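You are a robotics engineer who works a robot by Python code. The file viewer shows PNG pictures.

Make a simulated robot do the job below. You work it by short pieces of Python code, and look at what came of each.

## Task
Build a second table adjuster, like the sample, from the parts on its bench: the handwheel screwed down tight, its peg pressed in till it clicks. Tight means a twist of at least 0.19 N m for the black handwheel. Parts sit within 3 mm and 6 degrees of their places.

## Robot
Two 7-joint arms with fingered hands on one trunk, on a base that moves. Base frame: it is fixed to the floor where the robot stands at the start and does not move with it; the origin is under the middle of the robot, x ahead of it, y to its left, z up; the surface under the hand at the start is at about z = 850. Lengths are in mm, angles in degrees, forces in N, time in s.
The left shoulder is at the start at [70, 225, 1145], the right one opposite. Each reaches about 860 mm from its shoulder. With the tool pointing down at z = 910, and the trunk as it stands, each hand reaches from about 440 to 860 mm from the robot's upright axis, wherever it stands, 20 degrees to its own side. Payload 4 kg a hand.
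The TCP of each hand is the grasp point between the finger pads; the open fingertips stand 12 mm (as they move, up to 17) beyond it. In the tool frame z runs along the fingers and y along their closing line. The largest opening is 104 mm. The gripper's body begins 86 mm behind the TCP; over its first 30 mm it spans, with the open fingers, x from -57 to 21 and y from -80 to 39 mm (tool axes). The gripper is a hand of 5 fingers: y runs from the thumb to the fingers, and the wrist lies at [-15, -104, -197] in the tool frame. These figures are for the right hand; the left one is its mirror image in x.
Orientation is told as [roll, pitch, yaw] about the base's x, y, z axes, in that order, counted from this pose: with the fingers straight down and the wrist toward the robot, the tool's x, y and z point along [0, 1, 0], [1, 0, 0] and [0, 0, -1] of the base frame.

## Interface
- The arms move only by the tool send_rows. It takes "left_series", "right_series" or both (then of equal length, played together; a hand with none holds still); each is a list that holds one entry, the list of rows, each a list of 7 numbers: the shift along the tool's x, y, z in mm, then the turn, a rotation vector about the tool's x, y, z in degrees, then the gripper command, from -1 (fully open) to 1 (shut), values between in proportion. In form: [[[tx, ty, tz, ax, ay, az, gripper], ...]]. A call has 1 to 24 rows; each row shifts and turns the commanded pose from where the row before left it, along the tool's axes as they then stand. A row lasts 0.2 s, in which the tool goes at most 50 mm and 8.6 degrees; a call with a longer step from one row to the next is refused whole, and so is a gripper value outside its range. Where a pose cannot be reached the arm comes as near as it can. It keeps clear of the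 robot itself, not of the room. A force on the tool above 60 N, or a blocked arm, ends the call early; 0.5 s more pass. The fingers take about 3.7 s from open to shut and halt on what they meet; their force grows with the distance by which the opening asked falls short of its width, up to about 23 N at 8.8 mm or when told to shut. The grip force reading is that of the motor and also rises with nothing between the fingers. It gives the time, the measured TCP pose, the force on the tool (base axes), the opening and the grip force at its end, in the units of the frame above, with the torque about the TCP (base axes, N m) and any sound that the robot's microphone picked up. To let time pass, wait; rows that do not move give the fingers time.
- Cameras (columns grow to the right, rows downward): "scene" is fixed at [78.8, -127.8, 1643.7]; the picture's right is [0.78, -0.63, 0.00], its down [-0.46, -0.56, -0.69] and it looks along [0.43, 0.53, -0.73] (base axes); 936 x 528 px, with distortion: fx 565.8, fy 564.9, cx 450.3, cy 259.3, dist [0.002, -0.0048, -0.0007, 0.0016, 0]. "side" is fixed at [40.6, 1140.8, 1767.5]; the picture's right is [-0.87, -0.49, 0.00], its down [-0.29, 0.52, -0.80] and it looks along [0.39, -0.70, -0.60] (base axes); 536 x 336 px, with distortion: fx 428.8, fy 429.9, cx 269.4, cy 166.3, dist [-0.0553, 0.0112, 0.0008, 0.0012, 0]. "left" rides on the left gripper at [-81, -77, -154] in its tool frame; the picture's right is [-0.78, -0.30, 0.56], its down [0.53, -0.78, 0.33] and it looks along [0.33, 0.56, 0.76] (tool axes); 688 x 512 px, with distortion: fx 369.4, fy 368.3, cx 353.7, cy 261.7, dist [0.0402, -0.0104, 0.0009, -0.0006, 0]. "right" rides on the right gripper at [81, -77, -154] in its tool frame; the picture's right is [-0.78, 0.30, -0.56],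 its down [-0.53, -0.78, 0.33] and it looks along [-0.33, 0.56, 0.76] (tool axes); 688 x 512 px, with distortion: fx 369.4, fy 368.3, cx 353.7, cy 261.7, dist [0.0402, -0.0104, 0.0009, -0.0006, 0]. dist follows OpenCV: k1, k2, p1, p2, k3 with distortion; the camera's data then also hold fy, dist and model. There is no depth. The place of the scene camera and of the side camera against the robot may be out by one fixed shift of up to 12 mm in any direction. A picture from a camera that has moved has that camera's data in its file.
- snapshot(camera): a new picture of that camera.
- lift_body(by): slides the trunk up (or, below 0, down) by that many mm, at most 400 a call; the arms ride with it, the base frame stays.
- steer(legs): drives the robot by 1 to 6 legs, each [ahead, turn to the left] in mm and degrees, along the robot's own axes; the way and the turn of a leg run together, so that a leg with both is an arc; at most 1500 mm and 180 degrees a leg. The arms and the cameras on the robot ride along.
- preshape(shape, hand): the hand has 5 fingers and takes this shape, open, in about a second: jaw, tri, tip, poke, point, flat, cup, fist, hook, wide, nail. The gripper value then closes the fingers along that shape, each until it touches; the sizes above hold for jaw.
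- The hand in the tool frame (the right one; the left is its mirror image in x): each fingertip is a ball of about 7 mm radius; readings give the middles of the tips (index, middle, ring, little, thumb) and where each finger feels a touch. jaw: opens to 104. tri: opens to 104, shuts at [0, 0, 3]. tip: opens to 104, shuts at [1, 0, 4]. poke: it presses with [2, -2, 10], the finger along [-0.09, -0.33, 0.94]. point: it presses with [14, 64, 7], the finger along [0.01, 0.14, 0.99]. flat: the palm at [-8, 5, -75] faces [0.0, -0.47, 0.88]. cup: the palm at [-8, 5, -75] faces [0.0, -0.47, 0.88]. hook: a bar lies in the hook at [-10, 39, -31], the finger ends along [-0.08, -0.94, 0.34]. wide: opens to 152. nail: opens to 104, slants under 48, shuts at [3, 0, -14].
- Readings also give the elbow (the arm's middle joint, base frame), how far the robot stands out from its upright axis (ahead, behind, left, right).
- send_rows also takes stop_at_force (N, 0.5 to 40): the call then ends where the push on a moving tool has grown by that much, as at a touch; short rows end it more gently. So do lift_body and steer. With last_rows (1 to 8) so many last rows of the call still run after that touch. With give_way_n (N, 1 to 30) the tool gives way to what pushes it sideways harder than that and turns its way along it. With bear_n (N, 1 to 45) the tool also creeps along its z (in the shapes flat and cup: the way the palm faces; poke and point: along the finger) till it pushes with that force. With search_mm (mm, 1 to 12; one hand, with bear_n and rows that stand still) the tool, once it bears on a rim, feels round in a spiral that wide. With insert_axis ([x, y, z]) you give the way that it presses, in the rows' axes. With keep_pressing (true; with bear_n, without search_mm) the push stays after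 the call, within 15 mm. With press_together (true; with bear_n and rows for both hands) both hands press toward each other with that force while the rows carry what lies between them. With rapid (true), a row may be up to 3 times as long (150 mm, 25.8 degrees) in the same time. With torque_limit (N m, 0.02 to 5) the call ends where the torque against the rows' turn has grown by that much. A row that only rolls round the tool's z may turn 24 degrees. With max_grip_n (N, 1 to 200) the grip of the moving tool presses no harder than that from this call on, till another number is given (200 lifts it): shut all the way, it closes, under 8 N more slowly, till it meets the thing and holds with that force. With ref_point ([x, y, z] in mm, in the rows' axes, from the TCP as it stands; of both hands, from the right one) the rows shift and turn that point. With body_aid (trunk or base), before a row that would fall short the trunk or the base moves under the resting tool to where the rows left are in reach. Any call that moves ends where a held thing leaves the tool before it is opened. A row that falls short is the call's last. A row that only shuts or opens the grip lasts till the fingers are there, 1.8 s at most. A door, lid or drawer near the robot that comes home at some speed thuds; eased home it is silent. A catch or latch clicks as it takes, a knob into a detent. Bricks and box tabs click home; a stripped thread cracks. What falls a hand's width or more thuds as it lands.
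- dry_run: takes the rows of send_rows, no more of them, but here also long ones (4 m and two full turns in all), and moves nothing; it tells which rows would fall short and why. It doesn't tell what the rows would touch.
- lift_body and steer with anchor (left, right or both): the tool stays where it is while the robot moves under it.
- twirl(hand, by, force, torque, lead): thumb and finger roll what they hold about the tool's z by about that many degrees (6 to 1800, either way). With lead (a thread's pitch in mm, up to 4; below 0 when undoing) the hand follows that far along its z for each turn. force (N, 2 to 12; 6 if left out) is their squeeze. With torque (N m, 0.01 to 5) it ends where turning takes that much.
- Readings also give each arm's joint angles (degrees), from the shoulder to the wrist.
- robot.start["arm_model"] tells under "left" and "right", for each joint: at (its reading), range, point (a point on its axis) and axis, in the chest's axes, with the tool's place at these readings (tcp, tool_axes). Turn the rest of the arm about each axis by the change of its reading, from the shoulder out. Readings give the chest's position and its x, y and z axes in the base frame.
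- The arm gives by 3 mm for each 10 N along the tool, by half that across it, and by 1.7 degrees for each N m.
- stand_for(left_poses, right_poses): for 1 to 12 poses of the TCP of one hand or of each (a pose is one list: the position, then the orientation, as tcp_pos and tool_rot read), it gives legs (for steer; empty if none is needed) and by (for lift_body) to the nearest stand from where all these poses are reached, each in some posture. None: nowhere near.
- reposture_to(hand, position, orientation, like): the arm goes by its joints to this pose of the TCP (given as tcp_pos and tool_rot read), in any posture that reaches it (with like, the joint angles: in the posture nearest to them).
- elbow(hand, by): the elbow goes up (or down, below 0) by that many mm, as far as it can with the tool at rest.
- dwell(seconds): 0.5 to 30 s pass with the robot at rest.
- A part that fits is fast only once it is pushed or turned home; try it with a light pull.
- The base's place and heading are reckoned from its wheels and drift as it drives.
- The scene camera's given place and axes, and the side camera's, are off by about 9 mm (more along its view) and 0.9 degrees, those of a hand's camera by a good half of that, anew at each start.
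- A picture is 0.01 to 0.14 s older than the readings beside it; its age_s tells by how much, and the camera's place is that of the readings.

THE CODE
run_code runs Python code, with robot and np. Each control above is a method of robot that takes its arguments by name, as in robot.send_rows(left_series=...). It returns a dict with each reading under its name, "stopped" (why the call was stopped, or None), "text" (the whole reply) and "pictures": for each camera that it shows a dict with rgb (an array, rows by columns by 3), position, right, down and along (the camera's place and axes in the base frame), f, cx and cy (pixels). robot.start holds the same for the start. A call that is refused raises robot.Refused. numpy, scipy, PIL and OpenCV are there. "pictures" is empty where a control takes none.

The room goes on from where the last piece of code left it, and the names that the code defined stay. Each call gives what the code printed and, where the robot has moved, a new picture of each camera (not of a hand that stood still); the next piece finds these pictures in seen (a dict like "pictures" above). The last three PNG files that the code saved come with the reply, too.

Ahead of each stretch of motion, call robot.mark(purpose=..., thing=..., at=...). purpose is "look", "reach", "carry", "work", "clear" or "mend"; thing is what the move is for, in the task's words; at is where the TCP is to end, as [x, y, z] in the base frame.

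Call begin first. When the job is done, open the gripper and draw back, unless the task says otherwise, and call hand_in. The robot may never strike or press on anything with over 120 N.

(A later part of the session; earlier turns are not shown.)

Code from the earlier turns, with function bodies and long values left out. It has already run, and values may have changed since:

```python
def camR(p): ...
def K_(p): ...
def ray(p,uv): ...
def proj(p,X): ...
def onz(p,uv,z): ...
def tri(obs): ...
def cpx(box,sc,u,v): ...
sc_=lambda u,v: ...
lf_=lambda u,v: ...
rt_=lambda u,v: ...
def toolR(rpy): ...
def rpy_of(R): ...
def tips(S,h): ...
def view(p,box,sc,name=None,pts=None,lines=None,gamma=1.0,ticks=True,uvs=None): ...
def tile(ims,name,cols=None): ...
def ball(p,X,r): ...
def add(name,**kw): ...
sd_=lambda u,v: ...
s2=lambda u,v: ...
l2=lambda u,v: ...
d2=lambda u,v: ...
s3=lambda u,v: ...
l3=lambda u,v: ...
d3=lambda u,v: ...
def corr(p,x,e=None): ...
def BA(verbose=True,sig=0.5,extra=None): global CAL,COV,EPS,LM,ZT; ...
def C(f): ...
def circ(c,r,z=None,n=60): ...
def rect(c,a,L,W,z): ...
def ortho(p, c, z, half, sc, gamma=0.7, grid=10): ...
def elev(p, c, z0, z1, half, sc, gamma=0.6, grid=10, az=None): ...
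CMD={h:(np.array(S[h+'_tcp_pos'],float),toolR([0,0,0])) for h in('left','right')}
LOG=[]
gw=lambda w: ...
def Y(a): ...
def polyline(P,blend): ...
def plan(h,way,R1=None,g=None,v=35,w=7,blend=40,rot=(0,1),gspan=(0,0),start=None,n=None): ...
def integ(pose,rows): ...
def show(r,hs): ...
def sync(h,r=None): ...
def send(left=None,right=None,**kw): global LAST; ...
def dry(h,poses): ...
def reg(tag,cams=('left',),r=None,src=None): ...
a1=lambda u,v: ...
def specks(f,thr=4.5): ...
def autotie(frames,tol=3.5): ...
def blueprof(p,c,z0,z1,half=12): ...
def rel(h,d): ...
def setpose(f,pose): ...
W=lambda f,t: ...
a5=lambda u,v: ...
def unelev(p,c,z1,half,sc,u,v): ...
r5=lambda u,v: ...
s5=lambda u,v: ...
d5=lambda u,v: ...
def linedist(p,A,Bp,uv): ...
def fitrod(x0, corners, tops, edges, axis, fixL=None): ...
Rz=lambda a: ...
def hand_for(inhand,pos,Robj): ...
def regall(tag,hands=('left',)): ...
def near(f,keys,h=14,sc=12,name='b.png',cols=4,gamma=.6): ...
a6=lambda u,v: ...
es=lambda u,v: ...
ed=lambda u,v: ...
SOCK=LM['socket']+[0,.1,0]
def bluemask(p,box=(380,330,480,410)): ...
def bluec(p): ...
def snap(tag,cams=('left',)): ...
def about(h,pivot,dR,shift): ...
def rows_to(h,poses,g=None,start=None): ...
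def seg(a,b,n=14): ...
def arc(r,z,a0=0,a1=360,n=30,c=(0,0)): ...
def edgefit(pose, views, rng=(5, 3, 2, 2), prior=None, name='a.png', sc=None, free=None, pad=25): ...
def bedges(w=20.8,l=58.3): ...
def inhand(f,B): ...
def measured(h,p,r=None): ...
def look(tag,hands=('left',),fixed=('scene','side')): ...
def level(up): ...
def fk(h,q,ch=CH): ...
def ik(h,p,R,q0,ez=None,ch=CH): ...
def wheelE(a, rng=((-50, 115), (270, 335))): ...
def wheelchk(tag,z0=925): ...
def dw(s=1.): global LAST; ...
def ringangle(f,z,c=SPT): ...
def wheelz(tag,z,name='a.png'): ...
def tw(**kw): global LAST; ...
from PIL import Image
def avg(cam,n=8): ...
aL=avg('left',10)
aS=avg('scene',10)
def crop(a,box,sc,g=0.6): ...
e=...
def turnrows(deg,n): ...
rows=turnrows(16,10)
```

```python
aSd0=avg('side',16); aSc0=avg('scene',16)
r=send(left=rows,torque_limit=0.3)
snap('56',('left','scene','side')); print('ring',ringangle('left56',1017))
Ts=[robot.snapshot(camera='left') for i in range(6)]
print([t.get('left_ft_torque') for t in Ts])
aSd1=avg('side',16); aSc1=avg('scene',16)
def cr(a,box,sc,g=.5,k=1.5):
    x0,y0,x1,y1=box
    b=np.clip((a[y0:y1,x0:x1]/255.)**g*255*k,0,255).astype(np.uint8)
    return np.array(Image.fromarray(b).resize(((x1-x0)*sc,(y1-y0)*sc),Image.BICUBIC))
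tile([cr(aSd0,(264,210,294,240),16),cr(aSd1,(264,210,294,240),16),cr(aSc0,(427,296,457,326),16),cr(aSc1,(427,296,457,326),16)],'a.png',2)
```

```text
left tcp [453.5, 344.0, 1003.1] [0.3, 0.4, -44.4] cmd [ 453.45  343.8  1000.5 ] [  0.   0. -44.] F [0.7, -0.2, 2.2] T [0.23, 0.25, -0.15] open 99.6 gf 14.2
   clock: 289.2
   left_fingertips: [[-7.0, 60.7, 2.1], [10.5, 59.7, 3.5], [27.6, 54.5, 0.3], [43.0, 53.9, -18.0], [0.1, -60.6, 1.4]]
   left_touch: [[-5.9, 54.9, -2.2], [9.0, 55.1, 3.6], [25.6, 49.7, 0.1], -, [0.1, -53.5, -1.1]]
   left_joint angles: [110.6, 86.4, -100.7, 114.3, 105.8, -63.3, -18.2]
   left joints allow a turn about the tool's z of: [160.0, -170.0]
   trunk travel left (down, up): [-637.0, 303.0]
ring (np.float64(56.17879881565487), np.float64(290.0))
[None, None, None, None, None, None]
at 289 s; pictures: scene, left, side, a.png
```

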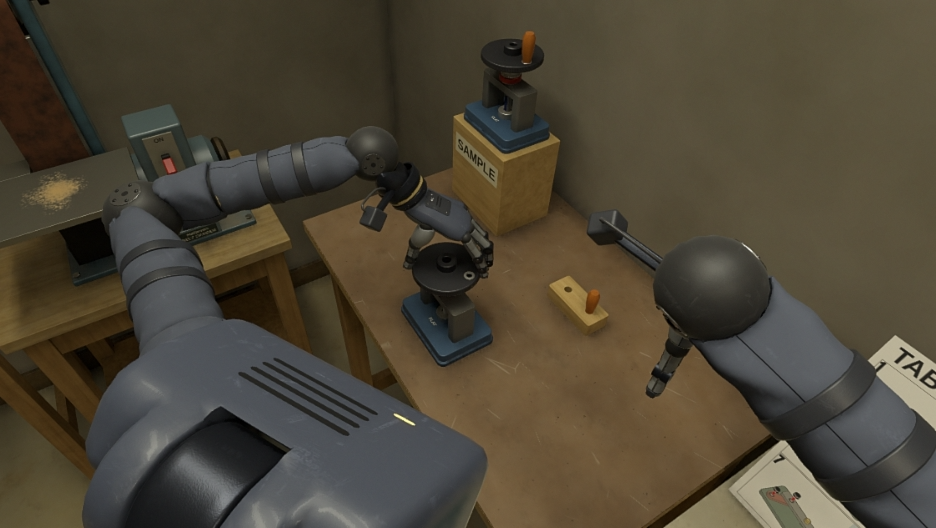

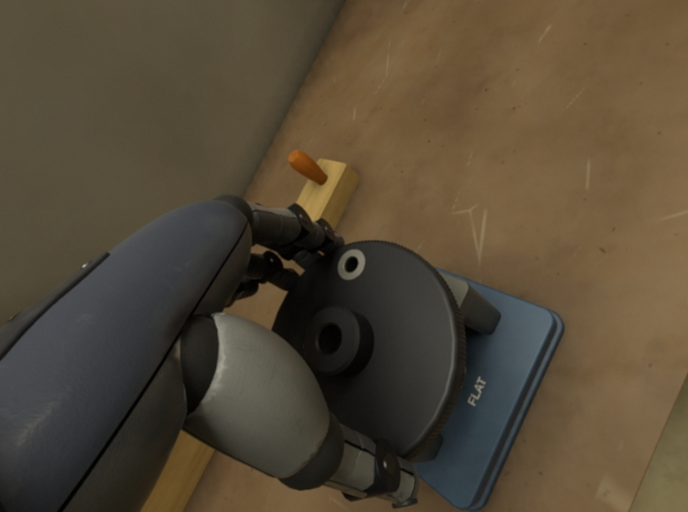

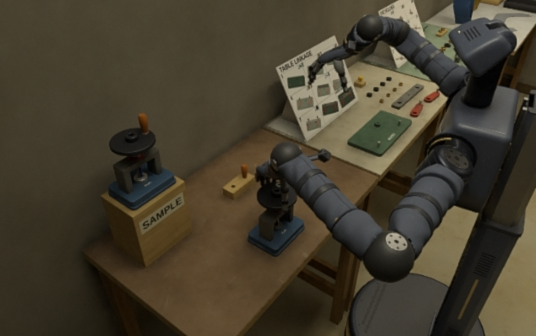

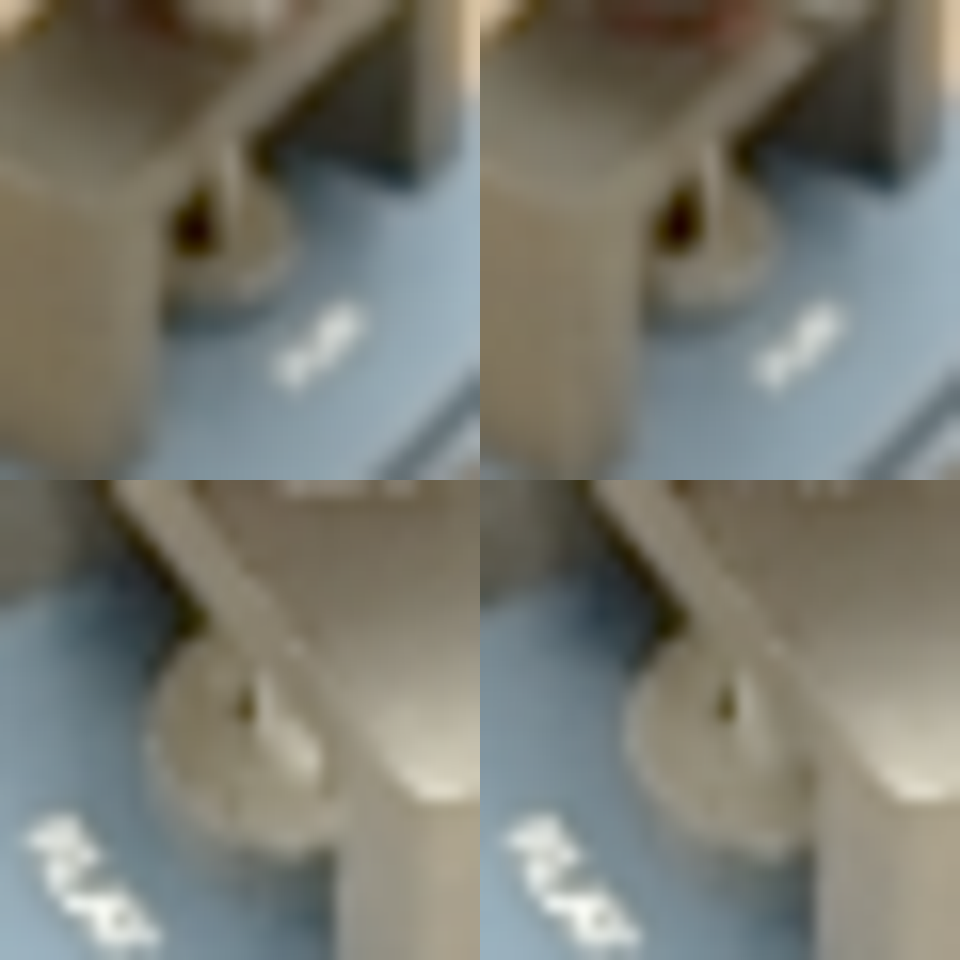

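```python
np.set_printoptions(linewidth=200,precision=1,suppress=True)
g0=aSd0.mean(2); g1=aSd1.mean(2)
print(np.round(g0[218:229,272:284]).astype(int)); print(np.round(g1[218:229,272:284]).astype(int))
print(np.round((g1-g0)[218:229,272:284]).astype(int))
fr=[k for k in ['side%02d'%i for i in range(20,57)]+['side%d'%i for i in range(20,57)]]
ok=[]
for k in dict.fromkeys(fr):
    try: C(k); ok.append(k)
    except Exception as e: pass
print(ok)
import cv2
ims=[]
for k in ok[-20:]:
    im=cr(C(k)['rgb'].astype(float),(268,214,288,234),14).copy()
    cv2.putText(im,k,(5,20),0,.6,(255,255,0),1); ims.append(im)
tile(ims,'a.png',5)
```

```text
[[15 12 11 14 19 22 22 12  4  2  2  3]
 [16 15 17 19 20 24 28  9  2  3  4  3]
 [19 22 24 22 18 22 31 12  2  3  5  6]
 [24 25 25 20 11 16 28 17 10  6  7  9]
 [25 24 21 12  4 12 25 19 17 13 10 11]
 [24 22 12  3  1  9 21 17 18 19 13 13]
 [25 23 10  1  1  7 18 18 18 20 17 16]
 [26 24 12  3  3  7 17 18 19 22 22 20]
 [26 24 14 11 12 16 18 20 22 26 23 22]
 [25 23 14 13 15 17 19 25 25 24 23 24]
 [26 22 10 10 13 15 17 22 20 21 24 26]]
[[20 18 16 18 21 23 22 12  4  1  2  2]
 [22 22 22 22 22 24 28  9  1  2  4  3]
 [25 27 27 25 21 21 31 12  2  3  6  6]
 [28 28 27 23 12 11 28 17 10  6  7  9]
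 [29 28 24 14  3  7 25 19 17 14 10 12]
 [27 26 17  5  1  4 22 19 20 21 16 14]
 [27 25 13  3  1  4 22 21 21 23 20 19]
 [28 26 14  6  5 12 24 24 22 23 24 22]
 [28 25 16 17 19 24 26 26 26 29 26 25]
 [28 24 14 18 24 26 27 30 29 28 26 27]
 [27 23 12 15 22 24 24 26 25 25 28 29]]
[[ 6  6  5  4  3  1  0  0  0  0 -1  0]
 [ 6  7  5  4  2  1  0  0 -1  0  0  0]
 [ 6  5  4  2  2 -1  0  0  0  0  0  0]
 [ 5  4  3  2  0 -4  0  0  0  0  0  0]
 [ 3  3  4  3 -1 -5  0  0  1  0  0  1]
 [ 3  4  4  3 -1 -5  1  2  2  2  2  1]
 [ 2  3  4  2  0 -2  4  3  2  3  4  2]
 [ 2  2  2  3  2  5  7  6  3  1  2  2]
 [ 3  2  2  6  8  8  8  6  4  2  3  3]
 [ 2  1  1  5  9  9  8  5  4  4  3  3]
 [ 1  1  2  5  9 10  7  5  5  4  3  3]]
['side20', 'side21', 'side22', 'side23', 'side25', 'side26', 'side27', 'side28', 'side29', 'side32', 'side33', 'side34', 'side37', 'side38', 'side39', 'side40', 'side41', 'side42', 'side43', 'side44', 'side45', 'side48', 'side50', 'side51', 'side52', 'side53', 'side54', 'side56']
at 289 s; pictures: a.png
```

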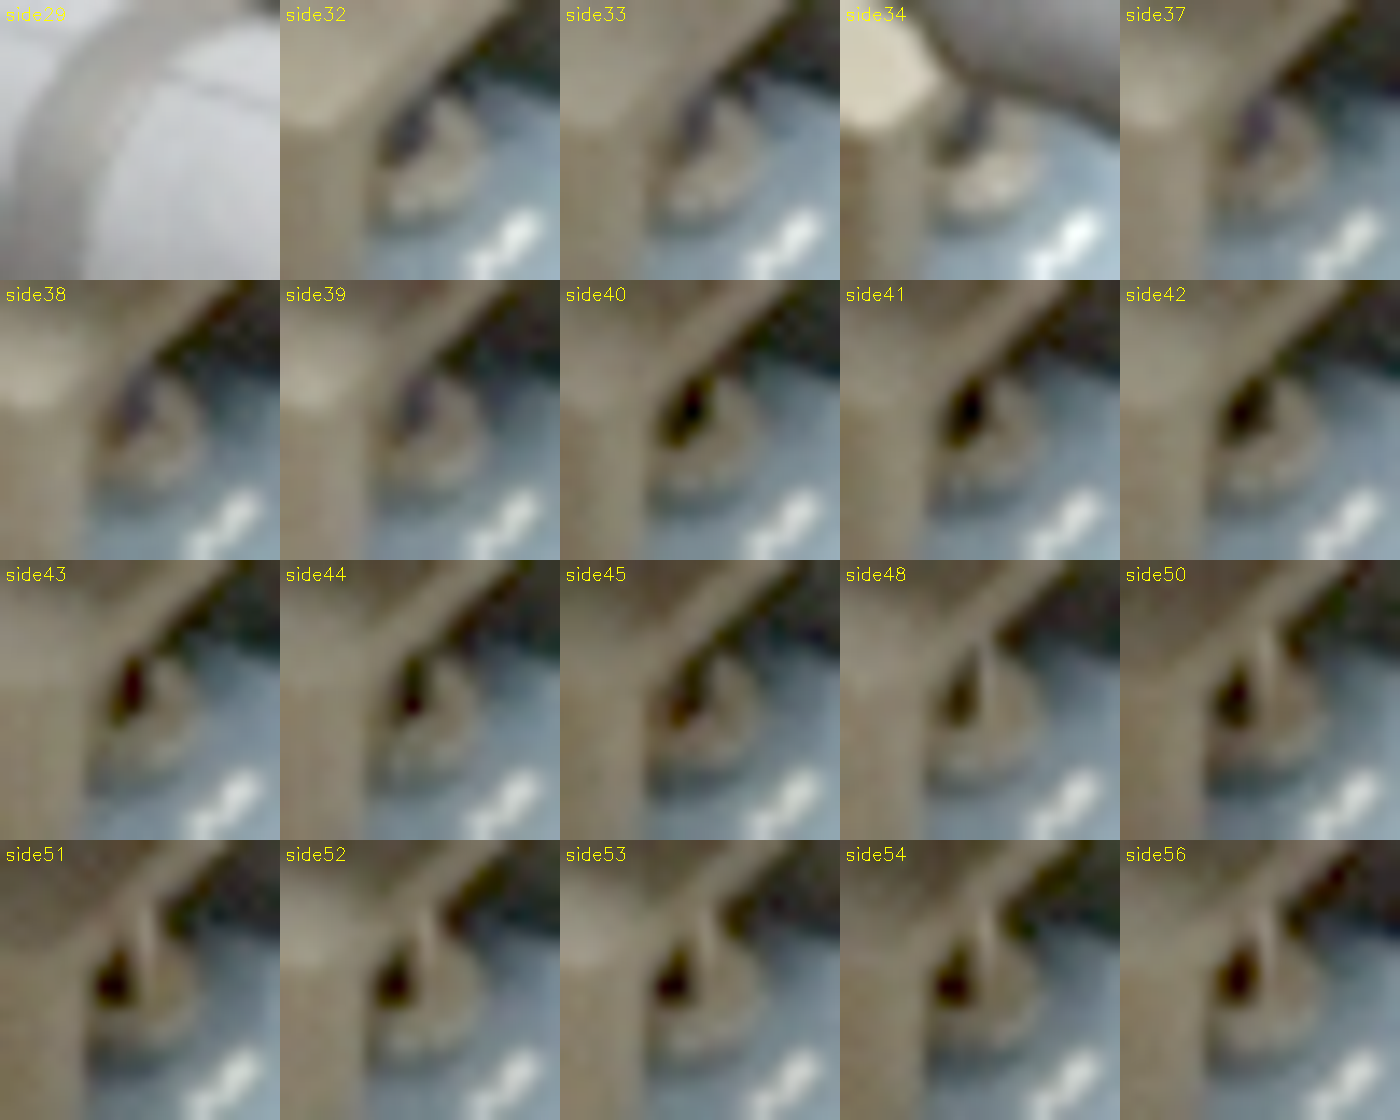

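```python
ims=[]
for i in range(10,57):
    k='left%d'%i
    try: p=C(k)
    except Exception: continue
    d=np.array(p['position'])-SOCK
    az=np.degrees(np.arctan2(d[1],d[0]))%360
    uv=np.ravel(proj(p,SOCK+[0,0,10]))
    if not(5<uv[0]<683 and 5<uv[1]<507): continue
    im=np.array(elev(p,SOCK,875,935,16,6,.5,grid=100)).copy()
    cv2.putText(im,'%d az%d d%d'%(i,az,np.linalg.norm(d)),(3,14),0,.5,(255,255,0),1)
    ims.append(im)
print(len(ims))
tile(ims[:24],'a.png',8)
if len(ims)>24: tile(ims[24:],'b.png',8)
```

```text
31
at 289 s; pictures: a.png, b.png
```

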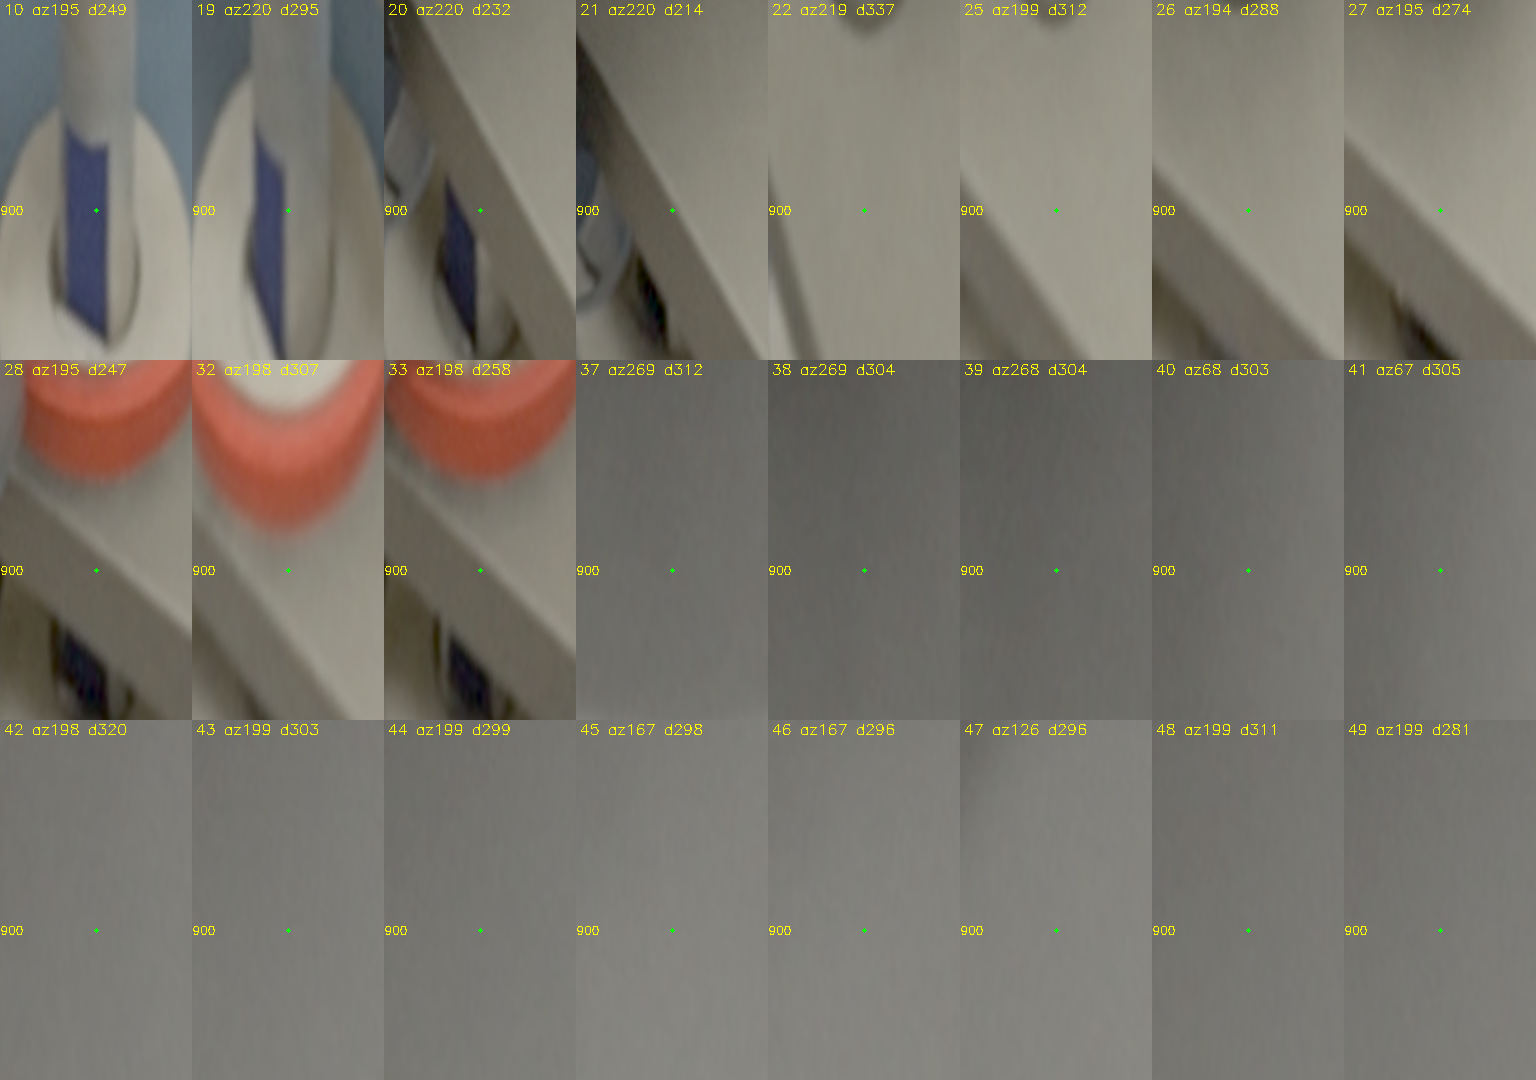

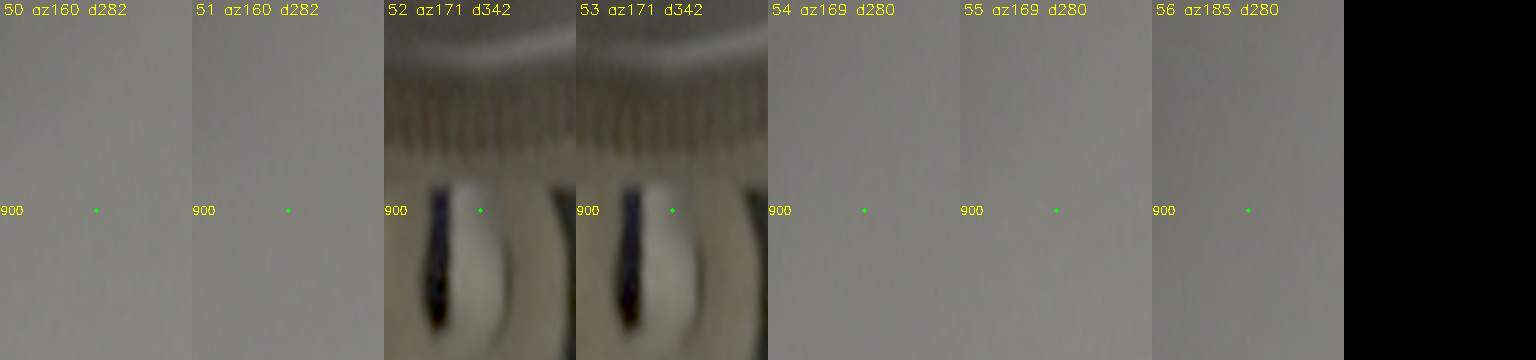

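```python
from scipy.ndimage import map_coordinates
def prof(p,z0,z1,rgb=None,c=SOCK,half=18):
    a=(p['rgb'] if rgb is None else rgb).astype(float)
    d=np.array(p['position'])-c; d[2]=0; d/=np.linalg.norm(d)
    rt=np.array([-d[1],d[0],0])
    xs=np.arange(-half,half,.05); out=0;n=0
    for z in np.arange(z0,z1,.5):
        P=np.array([c[0],c[1],z])+xs[:,None]*rt
        uv=np.array(proj(p,P)).reshape(-1,2)
        out=out+np.stack([map_coordinates(a[:,:,k],[uv[:,1],uv[:,0]],order=3) for k in range(3)],1);n+=1
    return xs,out/n,np.degrees(np.arctan2(d[1],d[0]))%360
def plotprof(items,name):
    W=1440;H=250
    im=np.full((H*len(items),W,3),255,np.uint8)
    for j,(lab,(xs,v,az)) in enumerate(items):
        for x in range(-18,19):
            u=int((x+18)*40); cv2.line(im,(u,j*H),(u,(j+1)*H),(220,220,220),1); cv2.putText(im,str(x),(u,j*H+H-3),0,.4,(0,0,0),1)
        m=v.max()*1.05
        for k,col in enumerate([(255,0,0),(0,160,0),(0,0,255)]):
            pts=np.stack([(xs+18)*40,j*H+H-15-v[:,k]/m*(H-30)],1).astype(np.int32)
            cv2.polylines(im,[pts],False,col,1,cv2.LINE_AA)
        cv2.putText(im,'%s az %.1f'%(lab,az),(5,j*H+15),0,.5,(0,0,0),1)
    Image.fromarray(im).save(name)
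aL53=aL
items=[('10',prof(C('left10'),900,908)),('10 top',prof(C('left10'),922,930)),('19',prof(C('left19'),900,906)),('19 top',prof(C('left19'),926,934)),('53',prof(C('left53'),898,903,aL53))]
plotprof(items,'a.png')
p=dict(C('left53')); p['rgb']=aL53.round().astype(np.uint8)
tile([np.array(ortho(p,SOCK,889.3,22,14,.5,grid=100)),np.array(ortho(C('left10'),SOCK,889.3,22,14,.7,grid=100))],'b.png',2)
```

```text
at 289 s; pictures: a.png, b.png
```

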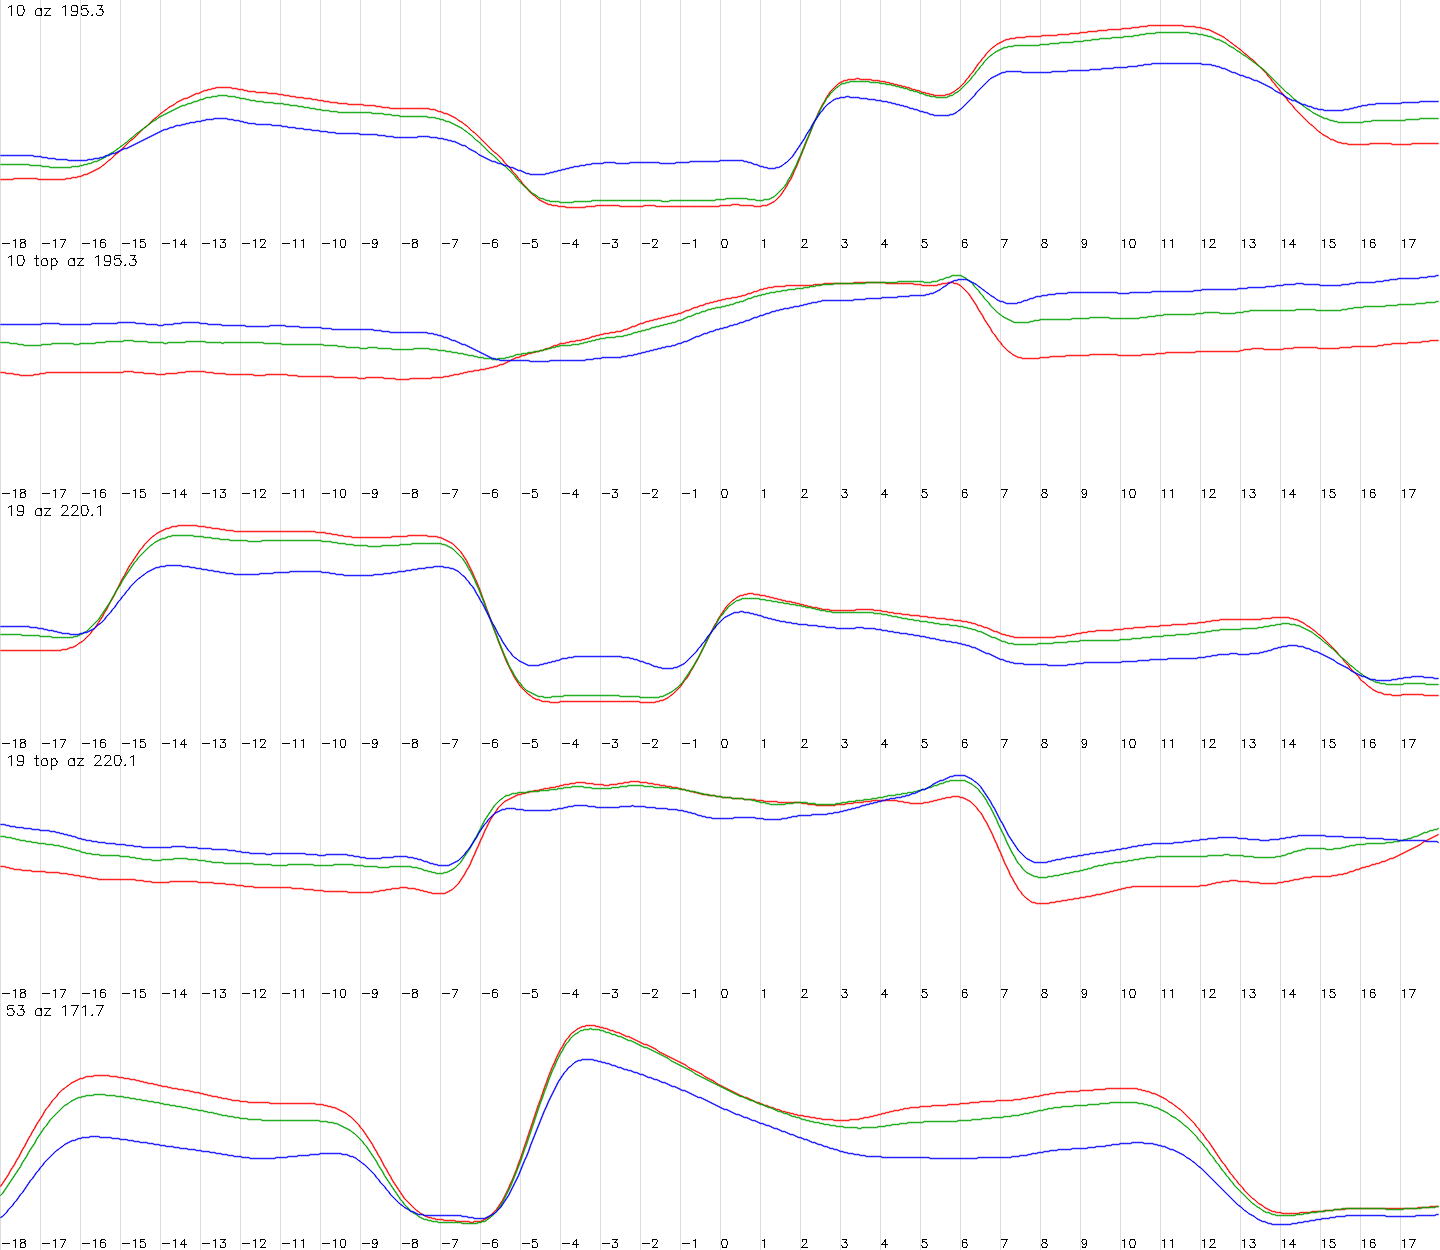

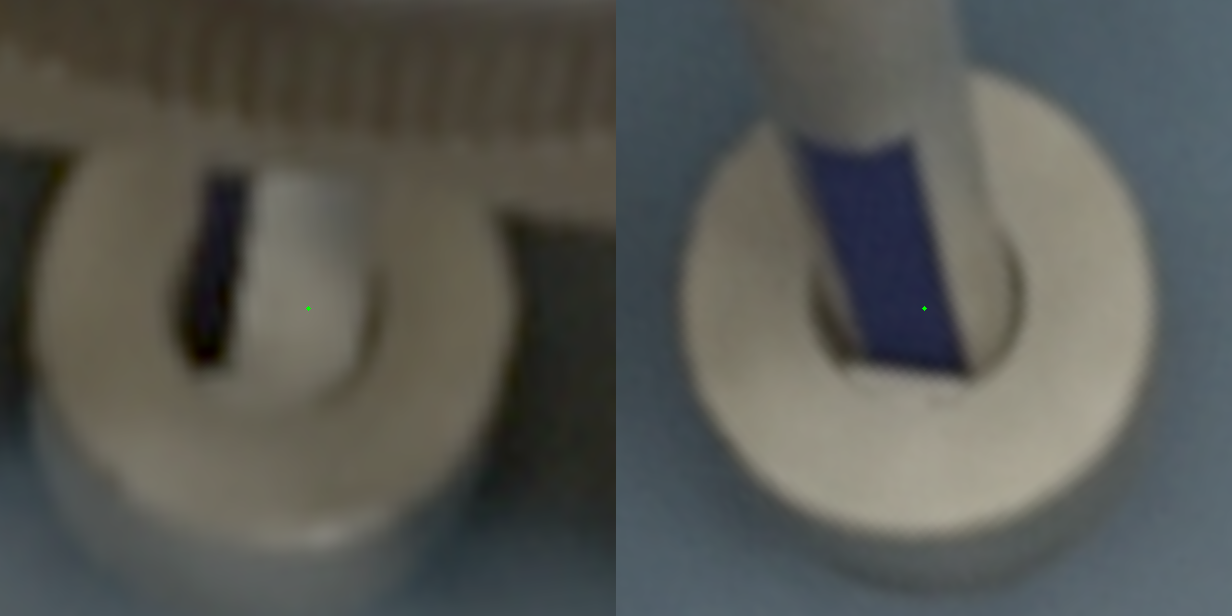

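```python
r=send(left=turnrows(44,16),torque_limit=0.15)
snap('57',('left','scene','side')); print('ring',ringangle('left57',1017))
aSd2=avg('side',16); aSc2=avg('scene',16)
tile([cr(aSd1,(264,210,294,240),14),cr(aSd2,(264,210,294,240),14),cr(C('side38')['rgb'].astype(float),(264,210,294,240),14),cr(aSc1,(427,296,457,326),14),cr(aSc2,(427,296,457,326),14),cr(C('scene33')['rgb'].astype(float),(427,296,457,326),14)],'a.png',3)
```

```text
left tcp [452.9, 344.3, 1001.9] [0.1, 0.2, -0.2] cmd [ 454.1  343.6 1000.5] [0. 0. 0.] F [3.9, -2.1, 1.6] T [0.0, 0.33, -0.02] open 99.3 gf 13.5
   clock: 292.6
   left_fingertips: [[-7.0, 60.7, 2.1], [10.5, 59.7, 3.5], [26.1, 55.1, 1.2], [43.0, 53.9, -18.0], [-0.9, -60.0, 0.5]]
   left_touch: [[-6.2, 54.4, -1.7], [10.3, 54.3, 3.3], [24.7, 49.8, 1.2], -, [-1.6, -54.2, -0.8]]
   left_joint angles: [109.0, 86.0, -97.5, 128.4, 72.7, -71.2, 45.1]
   left joints allow a turn about the tool's z of: [210.0, -130.0]
   trunk travel left (down, up): [-637.0, 303.0]
ring (np.float64(33.80758764395827), np.float64(334.0))
at 293 s; pictures: scene, left, side, a.png
```

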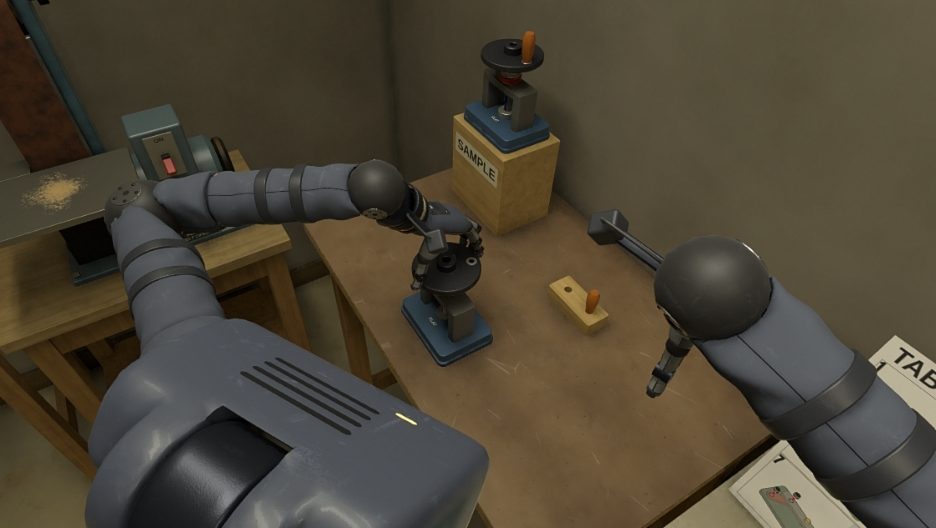

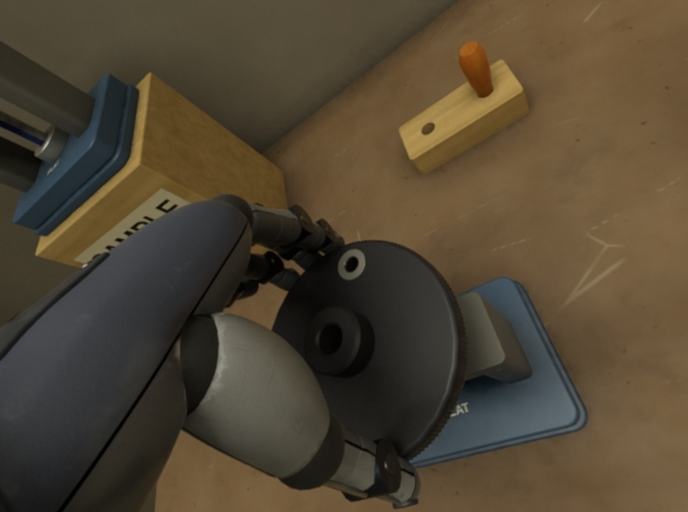

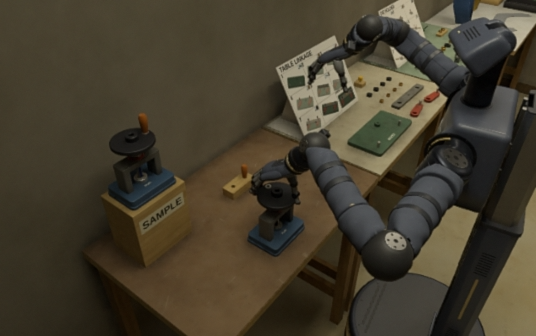

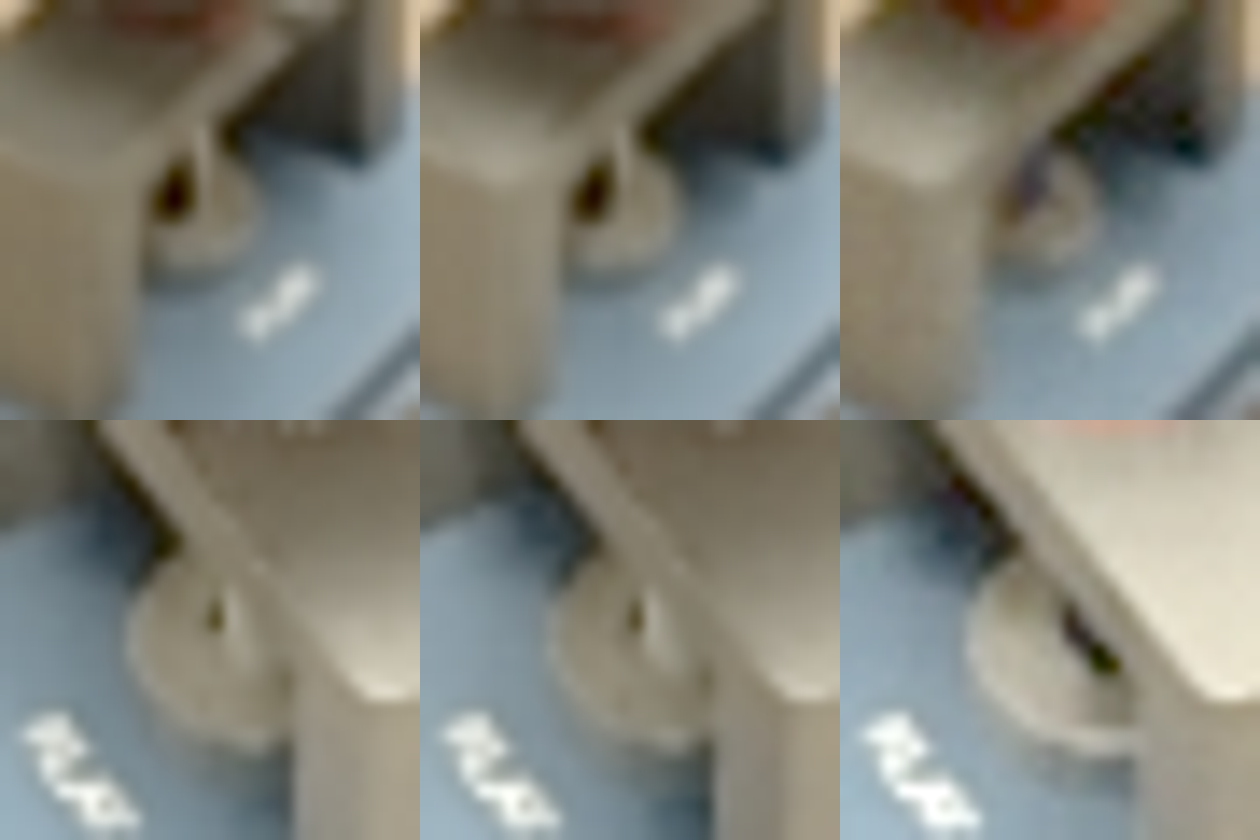

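```python
robot.mark(purpose='mend',thing='handwheel (tighten again)',at=[453.3,344,1000.5])
P57=(CMD['left'][0].copy(),CMD['left'][1].copy())
r=send(left=turnrows(-78,24),torque_limit=0.35)
snap('58',('left','scene','side')); print('ring',ringangle('left58',1017))
aSd3=avg('side',16); aSc3=avg('scene',16)
tile([cr(a,(268,214,288,234),18) for a in (aSd0,aSd1,aSd2,aSd3)],'a.png',4)
```

```text
left tcp [452.3, 343.8, 1002.5] [0.1, 0.3, -76.9] cmd [ 453.2  344.3 1000.5] [  0.   0. -78.] F [2.8, 0.1, 2.6] T [0.3, 0.05, 0.23] open 100.3 gf 13.7
   clock: 299.6
   left_fingertips: [[-5.4, 58.7, 2.2], [10.8, 58.9, 3.9], [27.6, 55.2, 1.4], [43.0, 53.9, -18.0], [-0.3, -59.5, 1.1]]
   left_touch: [[-4.3, 54.3, -1.7], [11.5, 55.0, 3.6], [24.7, 50.1, 0.5], -, [0.2, -53.6, -1.0]]
   left_joint angles: [104.7, 79.1, -96.7, 101.0, 124.4, -76.0, -57.0]
   left joints allow a turn about the tool's z of: [130.0, -210.0]
   trunk travel left (down, up): [-637.0, 303.0]
ring (np.float64(53.799632890711806), np.float64(257.0))
at 300 s; pictures: scene, left, side, a.png
```

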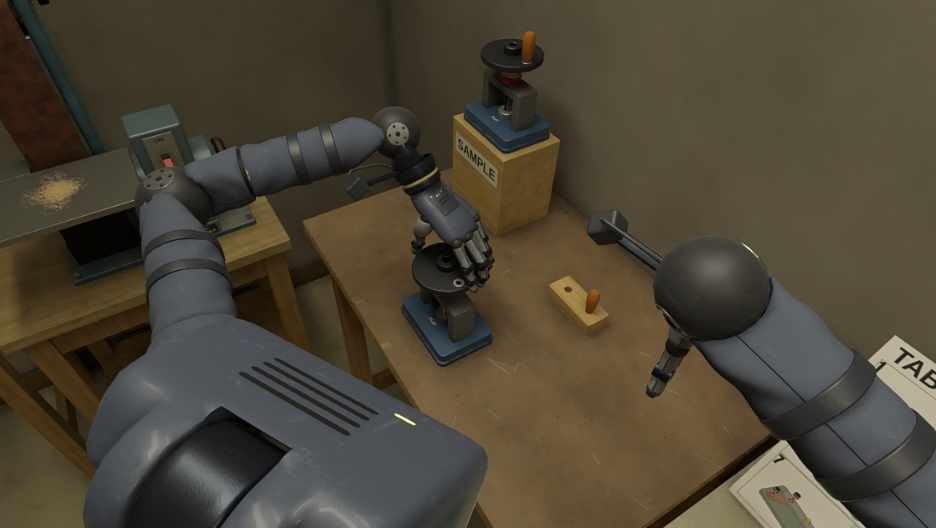

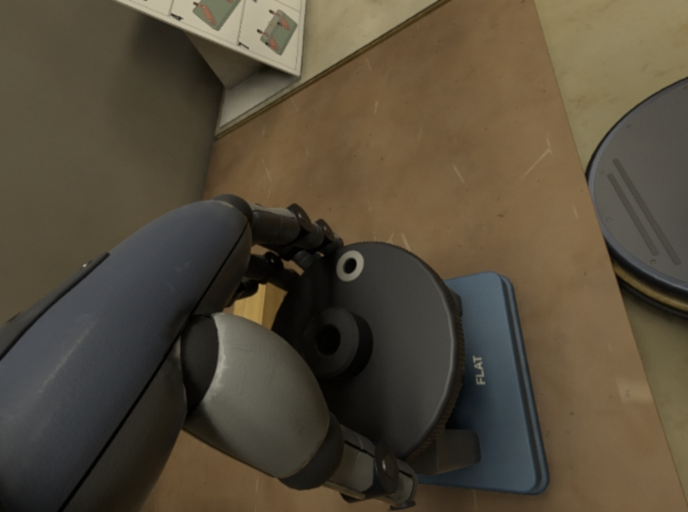

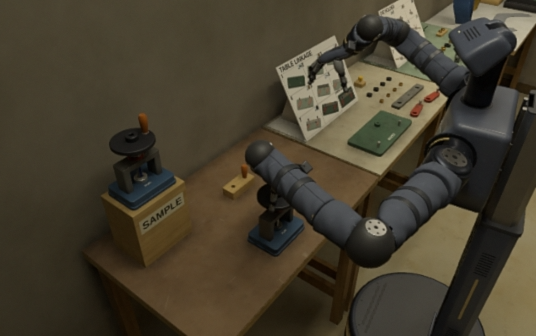

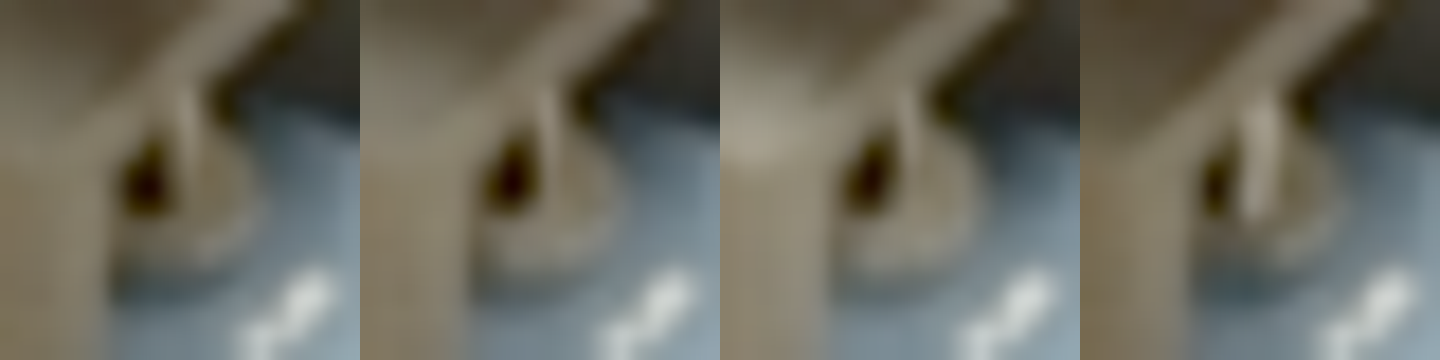

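```python
robot.mark(purpose='mend',thing='handwheel (ease the spindle back to its FLAT mark)',at=[453.3,344,1000.5])
r=send(left=turnrows(6,24))
snap('59',('left',)); print('ring',ringangle('left59',1017))
aSd4=avg('side',16)
tile([cr(a,(268,214,288,234),18) for a in (aSd0,aSd2,aSd3,aSd4)],'a.png',4)
print(np.round(aSd3.mean(2)[219:227,273:282],1)); print(np.round(aSd4.mean(2)[219:227,273:282],1))
```

```text
left tcp [450.8, 345.1, 1003.7] [0.1, 0.1, -71.9] cmd [ 453.2  344.2 1000.5] [  0.   0. -72.] F [1.7, 0.0, 2.5] T [0.24, 0.11, 0.01] open 99.5 gf 13.9
   clock: 304.8
   left_fingertips: [[-5.9, 59.4, 1.2], [11.1, 60.2, 3.4], [27.6, 56.2, 1.9], [43.0, 53.9, -18.0], [1.2, -58.5, 0.0]]
   left_touch: [[-6.2, 55.5, -2.3], [10.8, 55.1, 4.2], [24.9, 51.5, 1.3], -, [1.4, -54.6, -1.2]]
   left_joint angles: [104.6, 80.7, -96.3, 103.1, 122.5, -73.4, -51.8]
   left joints allow a turn about the tool's z of: [140.0, -200.0]
   trunk travel left (down, up): [-637.0, 303.0]
ring (np.float64(55.31494193873963), np.float64(263.0))
[[11.4 15.8 20.1 21.7 25.9 28.1  8.4  1.2  2.4]
 [19.8 23.8 22.4 21.7 34.1 38.  13.7  2.4  3. ]
 [24.3 24.8 19.8 15.  31.4 38.4 18.6  8.8  6.2]
 [25.1 21.4 11.3  8.6 28.2 34.6 19.4 15.5 13.2]
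 [23.1 14.3  2.9  6.7 29.4 31.1 16.5 16.4 17.6]
 [24.  11.8  1.2  8.4 32.5 28.5 15.1 16.2 18.6]
 [24.7 12.7  3.3  9.9 30.8 24.8 17.1 17.5 20.5]
 [25.  14.9 10.7 11.  18.5 17.5 18.4 21.6 26.3]]
[[11.2 14.7 19.6 22.1 24.2 29.1  9.3  1.5  2.4]
 [17.7 21.7 22.1 20.5 25.8 35.  13.   2.3  3.1]
 [22.6 23.1 19.5 12.2 21.7 35.9 18.   9.2  5.9]
 [23.3 19.5 10.7  4.8 19.7 32.7 19.4 15.2 12.8]
 [21.6 11.5  2.2  3.1 21.4 33.1 21.5 17.3 16.8]
 [22.9  9.2  0.9  3.6 24.  33.7 22.4 17.1 18.3]
 [23.8 11.5  3.   4.6 20.2 26.3 18.8 17.2 20.2]
 [24.1 15.  10.1  9.9 15.6 18.1 18.  21.5 26.3]]
at 305 s; pictures: scene, left, side, a.png
```

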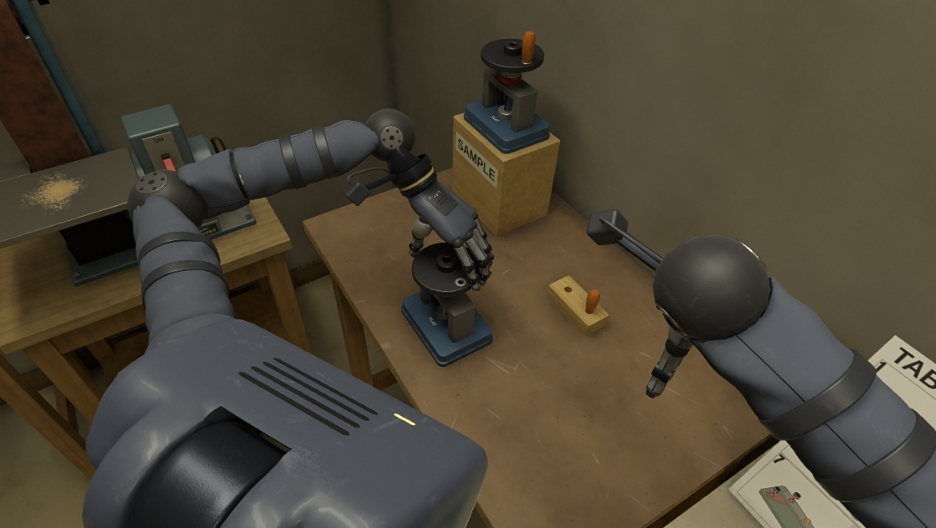

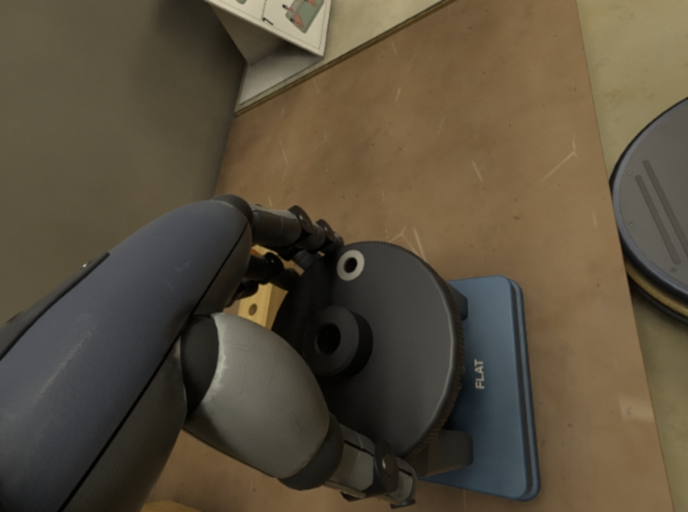

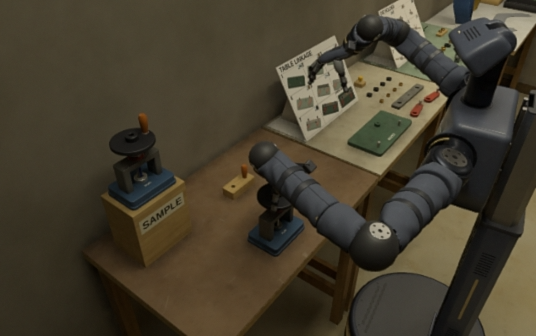

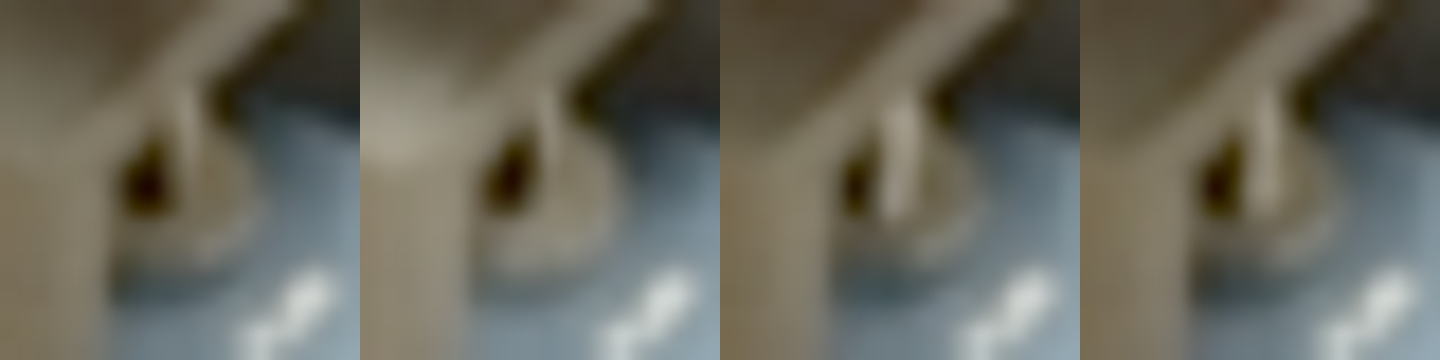

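```python
SER=[]
def step(deg,n=24,lim=0.15,tag=None):
    r=send(left=turnrows(deg,n),torque_limit=lim)
    snap(tag,('left',)); ra=ringangle('left'+tag,1017)
    a=avg('side',16); b=avg('scene',12); SER.append((tag,ra[1],a,b))
    print('ring',ra); print(np.round(a.mean(2)[219:227,273:282],1))
    return r
r=step(11.5,tag='60')
print(np.round(aSd0.mean(2)[219:227,273:282],1))
tile([cr(a,(268,214,288,234),18) for a in (aSd3,aSd4,SER[-1][2],aSd0)],'a.png',4)
```

```text
STOPPED stopped in row 6 (left hand): the torque grew by the amount asked; the commanded pose is now the measured one
left tcp [451.2, 345.0, 1003.8] [0.0, 0.5, -69.9] cmd [ 451.2  345.  1003.8] [  0.    0.5 -69.9] F [1.3, 0.7, 0.9] T [0.16, 0.06, -0.11] open 99.7 gf 13.8
   clock: 307.2
   left_fingertips: [[-5.9, 59.4, 1.2], [11.1, 60.2, 3.4], [27.6, 56.2, 1.9], [43.0, 53.9, -18.0], [-0.7, -59.4, 0.9]]
   left_touch: [[-4.8, 55.3, -1.6], [11.2, 54.9, 3.9], [24.6, 51.0, 0.6], -, [0.1, -53.9, -0.9]]
   left_joint angles: [104.7, 81.1, -96.1, 103.9, 121.3, -72.8, -49.3]
   left joints allow a turn about the tool's z of: [140.0, -200.0]
   trunk travel left (down, up): [-637.0, 303.0]
   stopped in row 6 (left hand): the torque grew by the amount asked; the commanded pose is now the measured one
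ring (np.float64(68.19628783159995), np.float64(265.0))
[[13.  16.  20.1 21.9 24.1 27.8  9.1  1.4  2.6]
 [18.7 22.2 22.2 20.1 24.  34.7 13.   2.3  2.8]
 [23.2 24.  20.1 12.2 19.9 35.4 18.6  9.4  6.1]
 [23.9 20.2 11.5  3.9 15.9 32.5 20.1 15.8 12.4]
 [21.8 11.9  2.6  1.4 15.  30.9 20.  18.  17.6]
 [22.5  9.6  0.8  1.5 16.4 30.9 20.8 18.  19.7]
 [23.9 12.2  3.7  3.6 14.9 24.2 19.  18.1 21.6]
 [24.9 16.3 12.4 12.3 17.  19.  19.3 22.3 26.4]]
[[15.2 17.  18.8 20.  23.7 28.   8.5  1.7  2.6]
 [22.4 23.7 22.1 18.4 21.9 30.9 12.   2.5  2.8]
 [24.8 24.5 20.1 11.5 15.6 28.2 17.1  9.8  6.4]
 [24.3 20.6 11.7  3.9 11.6 24.9 18.9 16.5 13.5]
 [22.1 12.5  2.6  1.5  9.2 20.8 17.4 18.2 18.5]
 [22.7  9.6  1.2  0.6  6.9 18.  18.1 18.3 20. ]
 [23.9 12.   3.2  2.6  7.4 16.9 18.3 18.6 21.8]
 [23.6 14.4 11.2 11.6 16.2 18.2 19.5 22.2 26.4]]
at 307 s; pictures: scene, side, a.png
```

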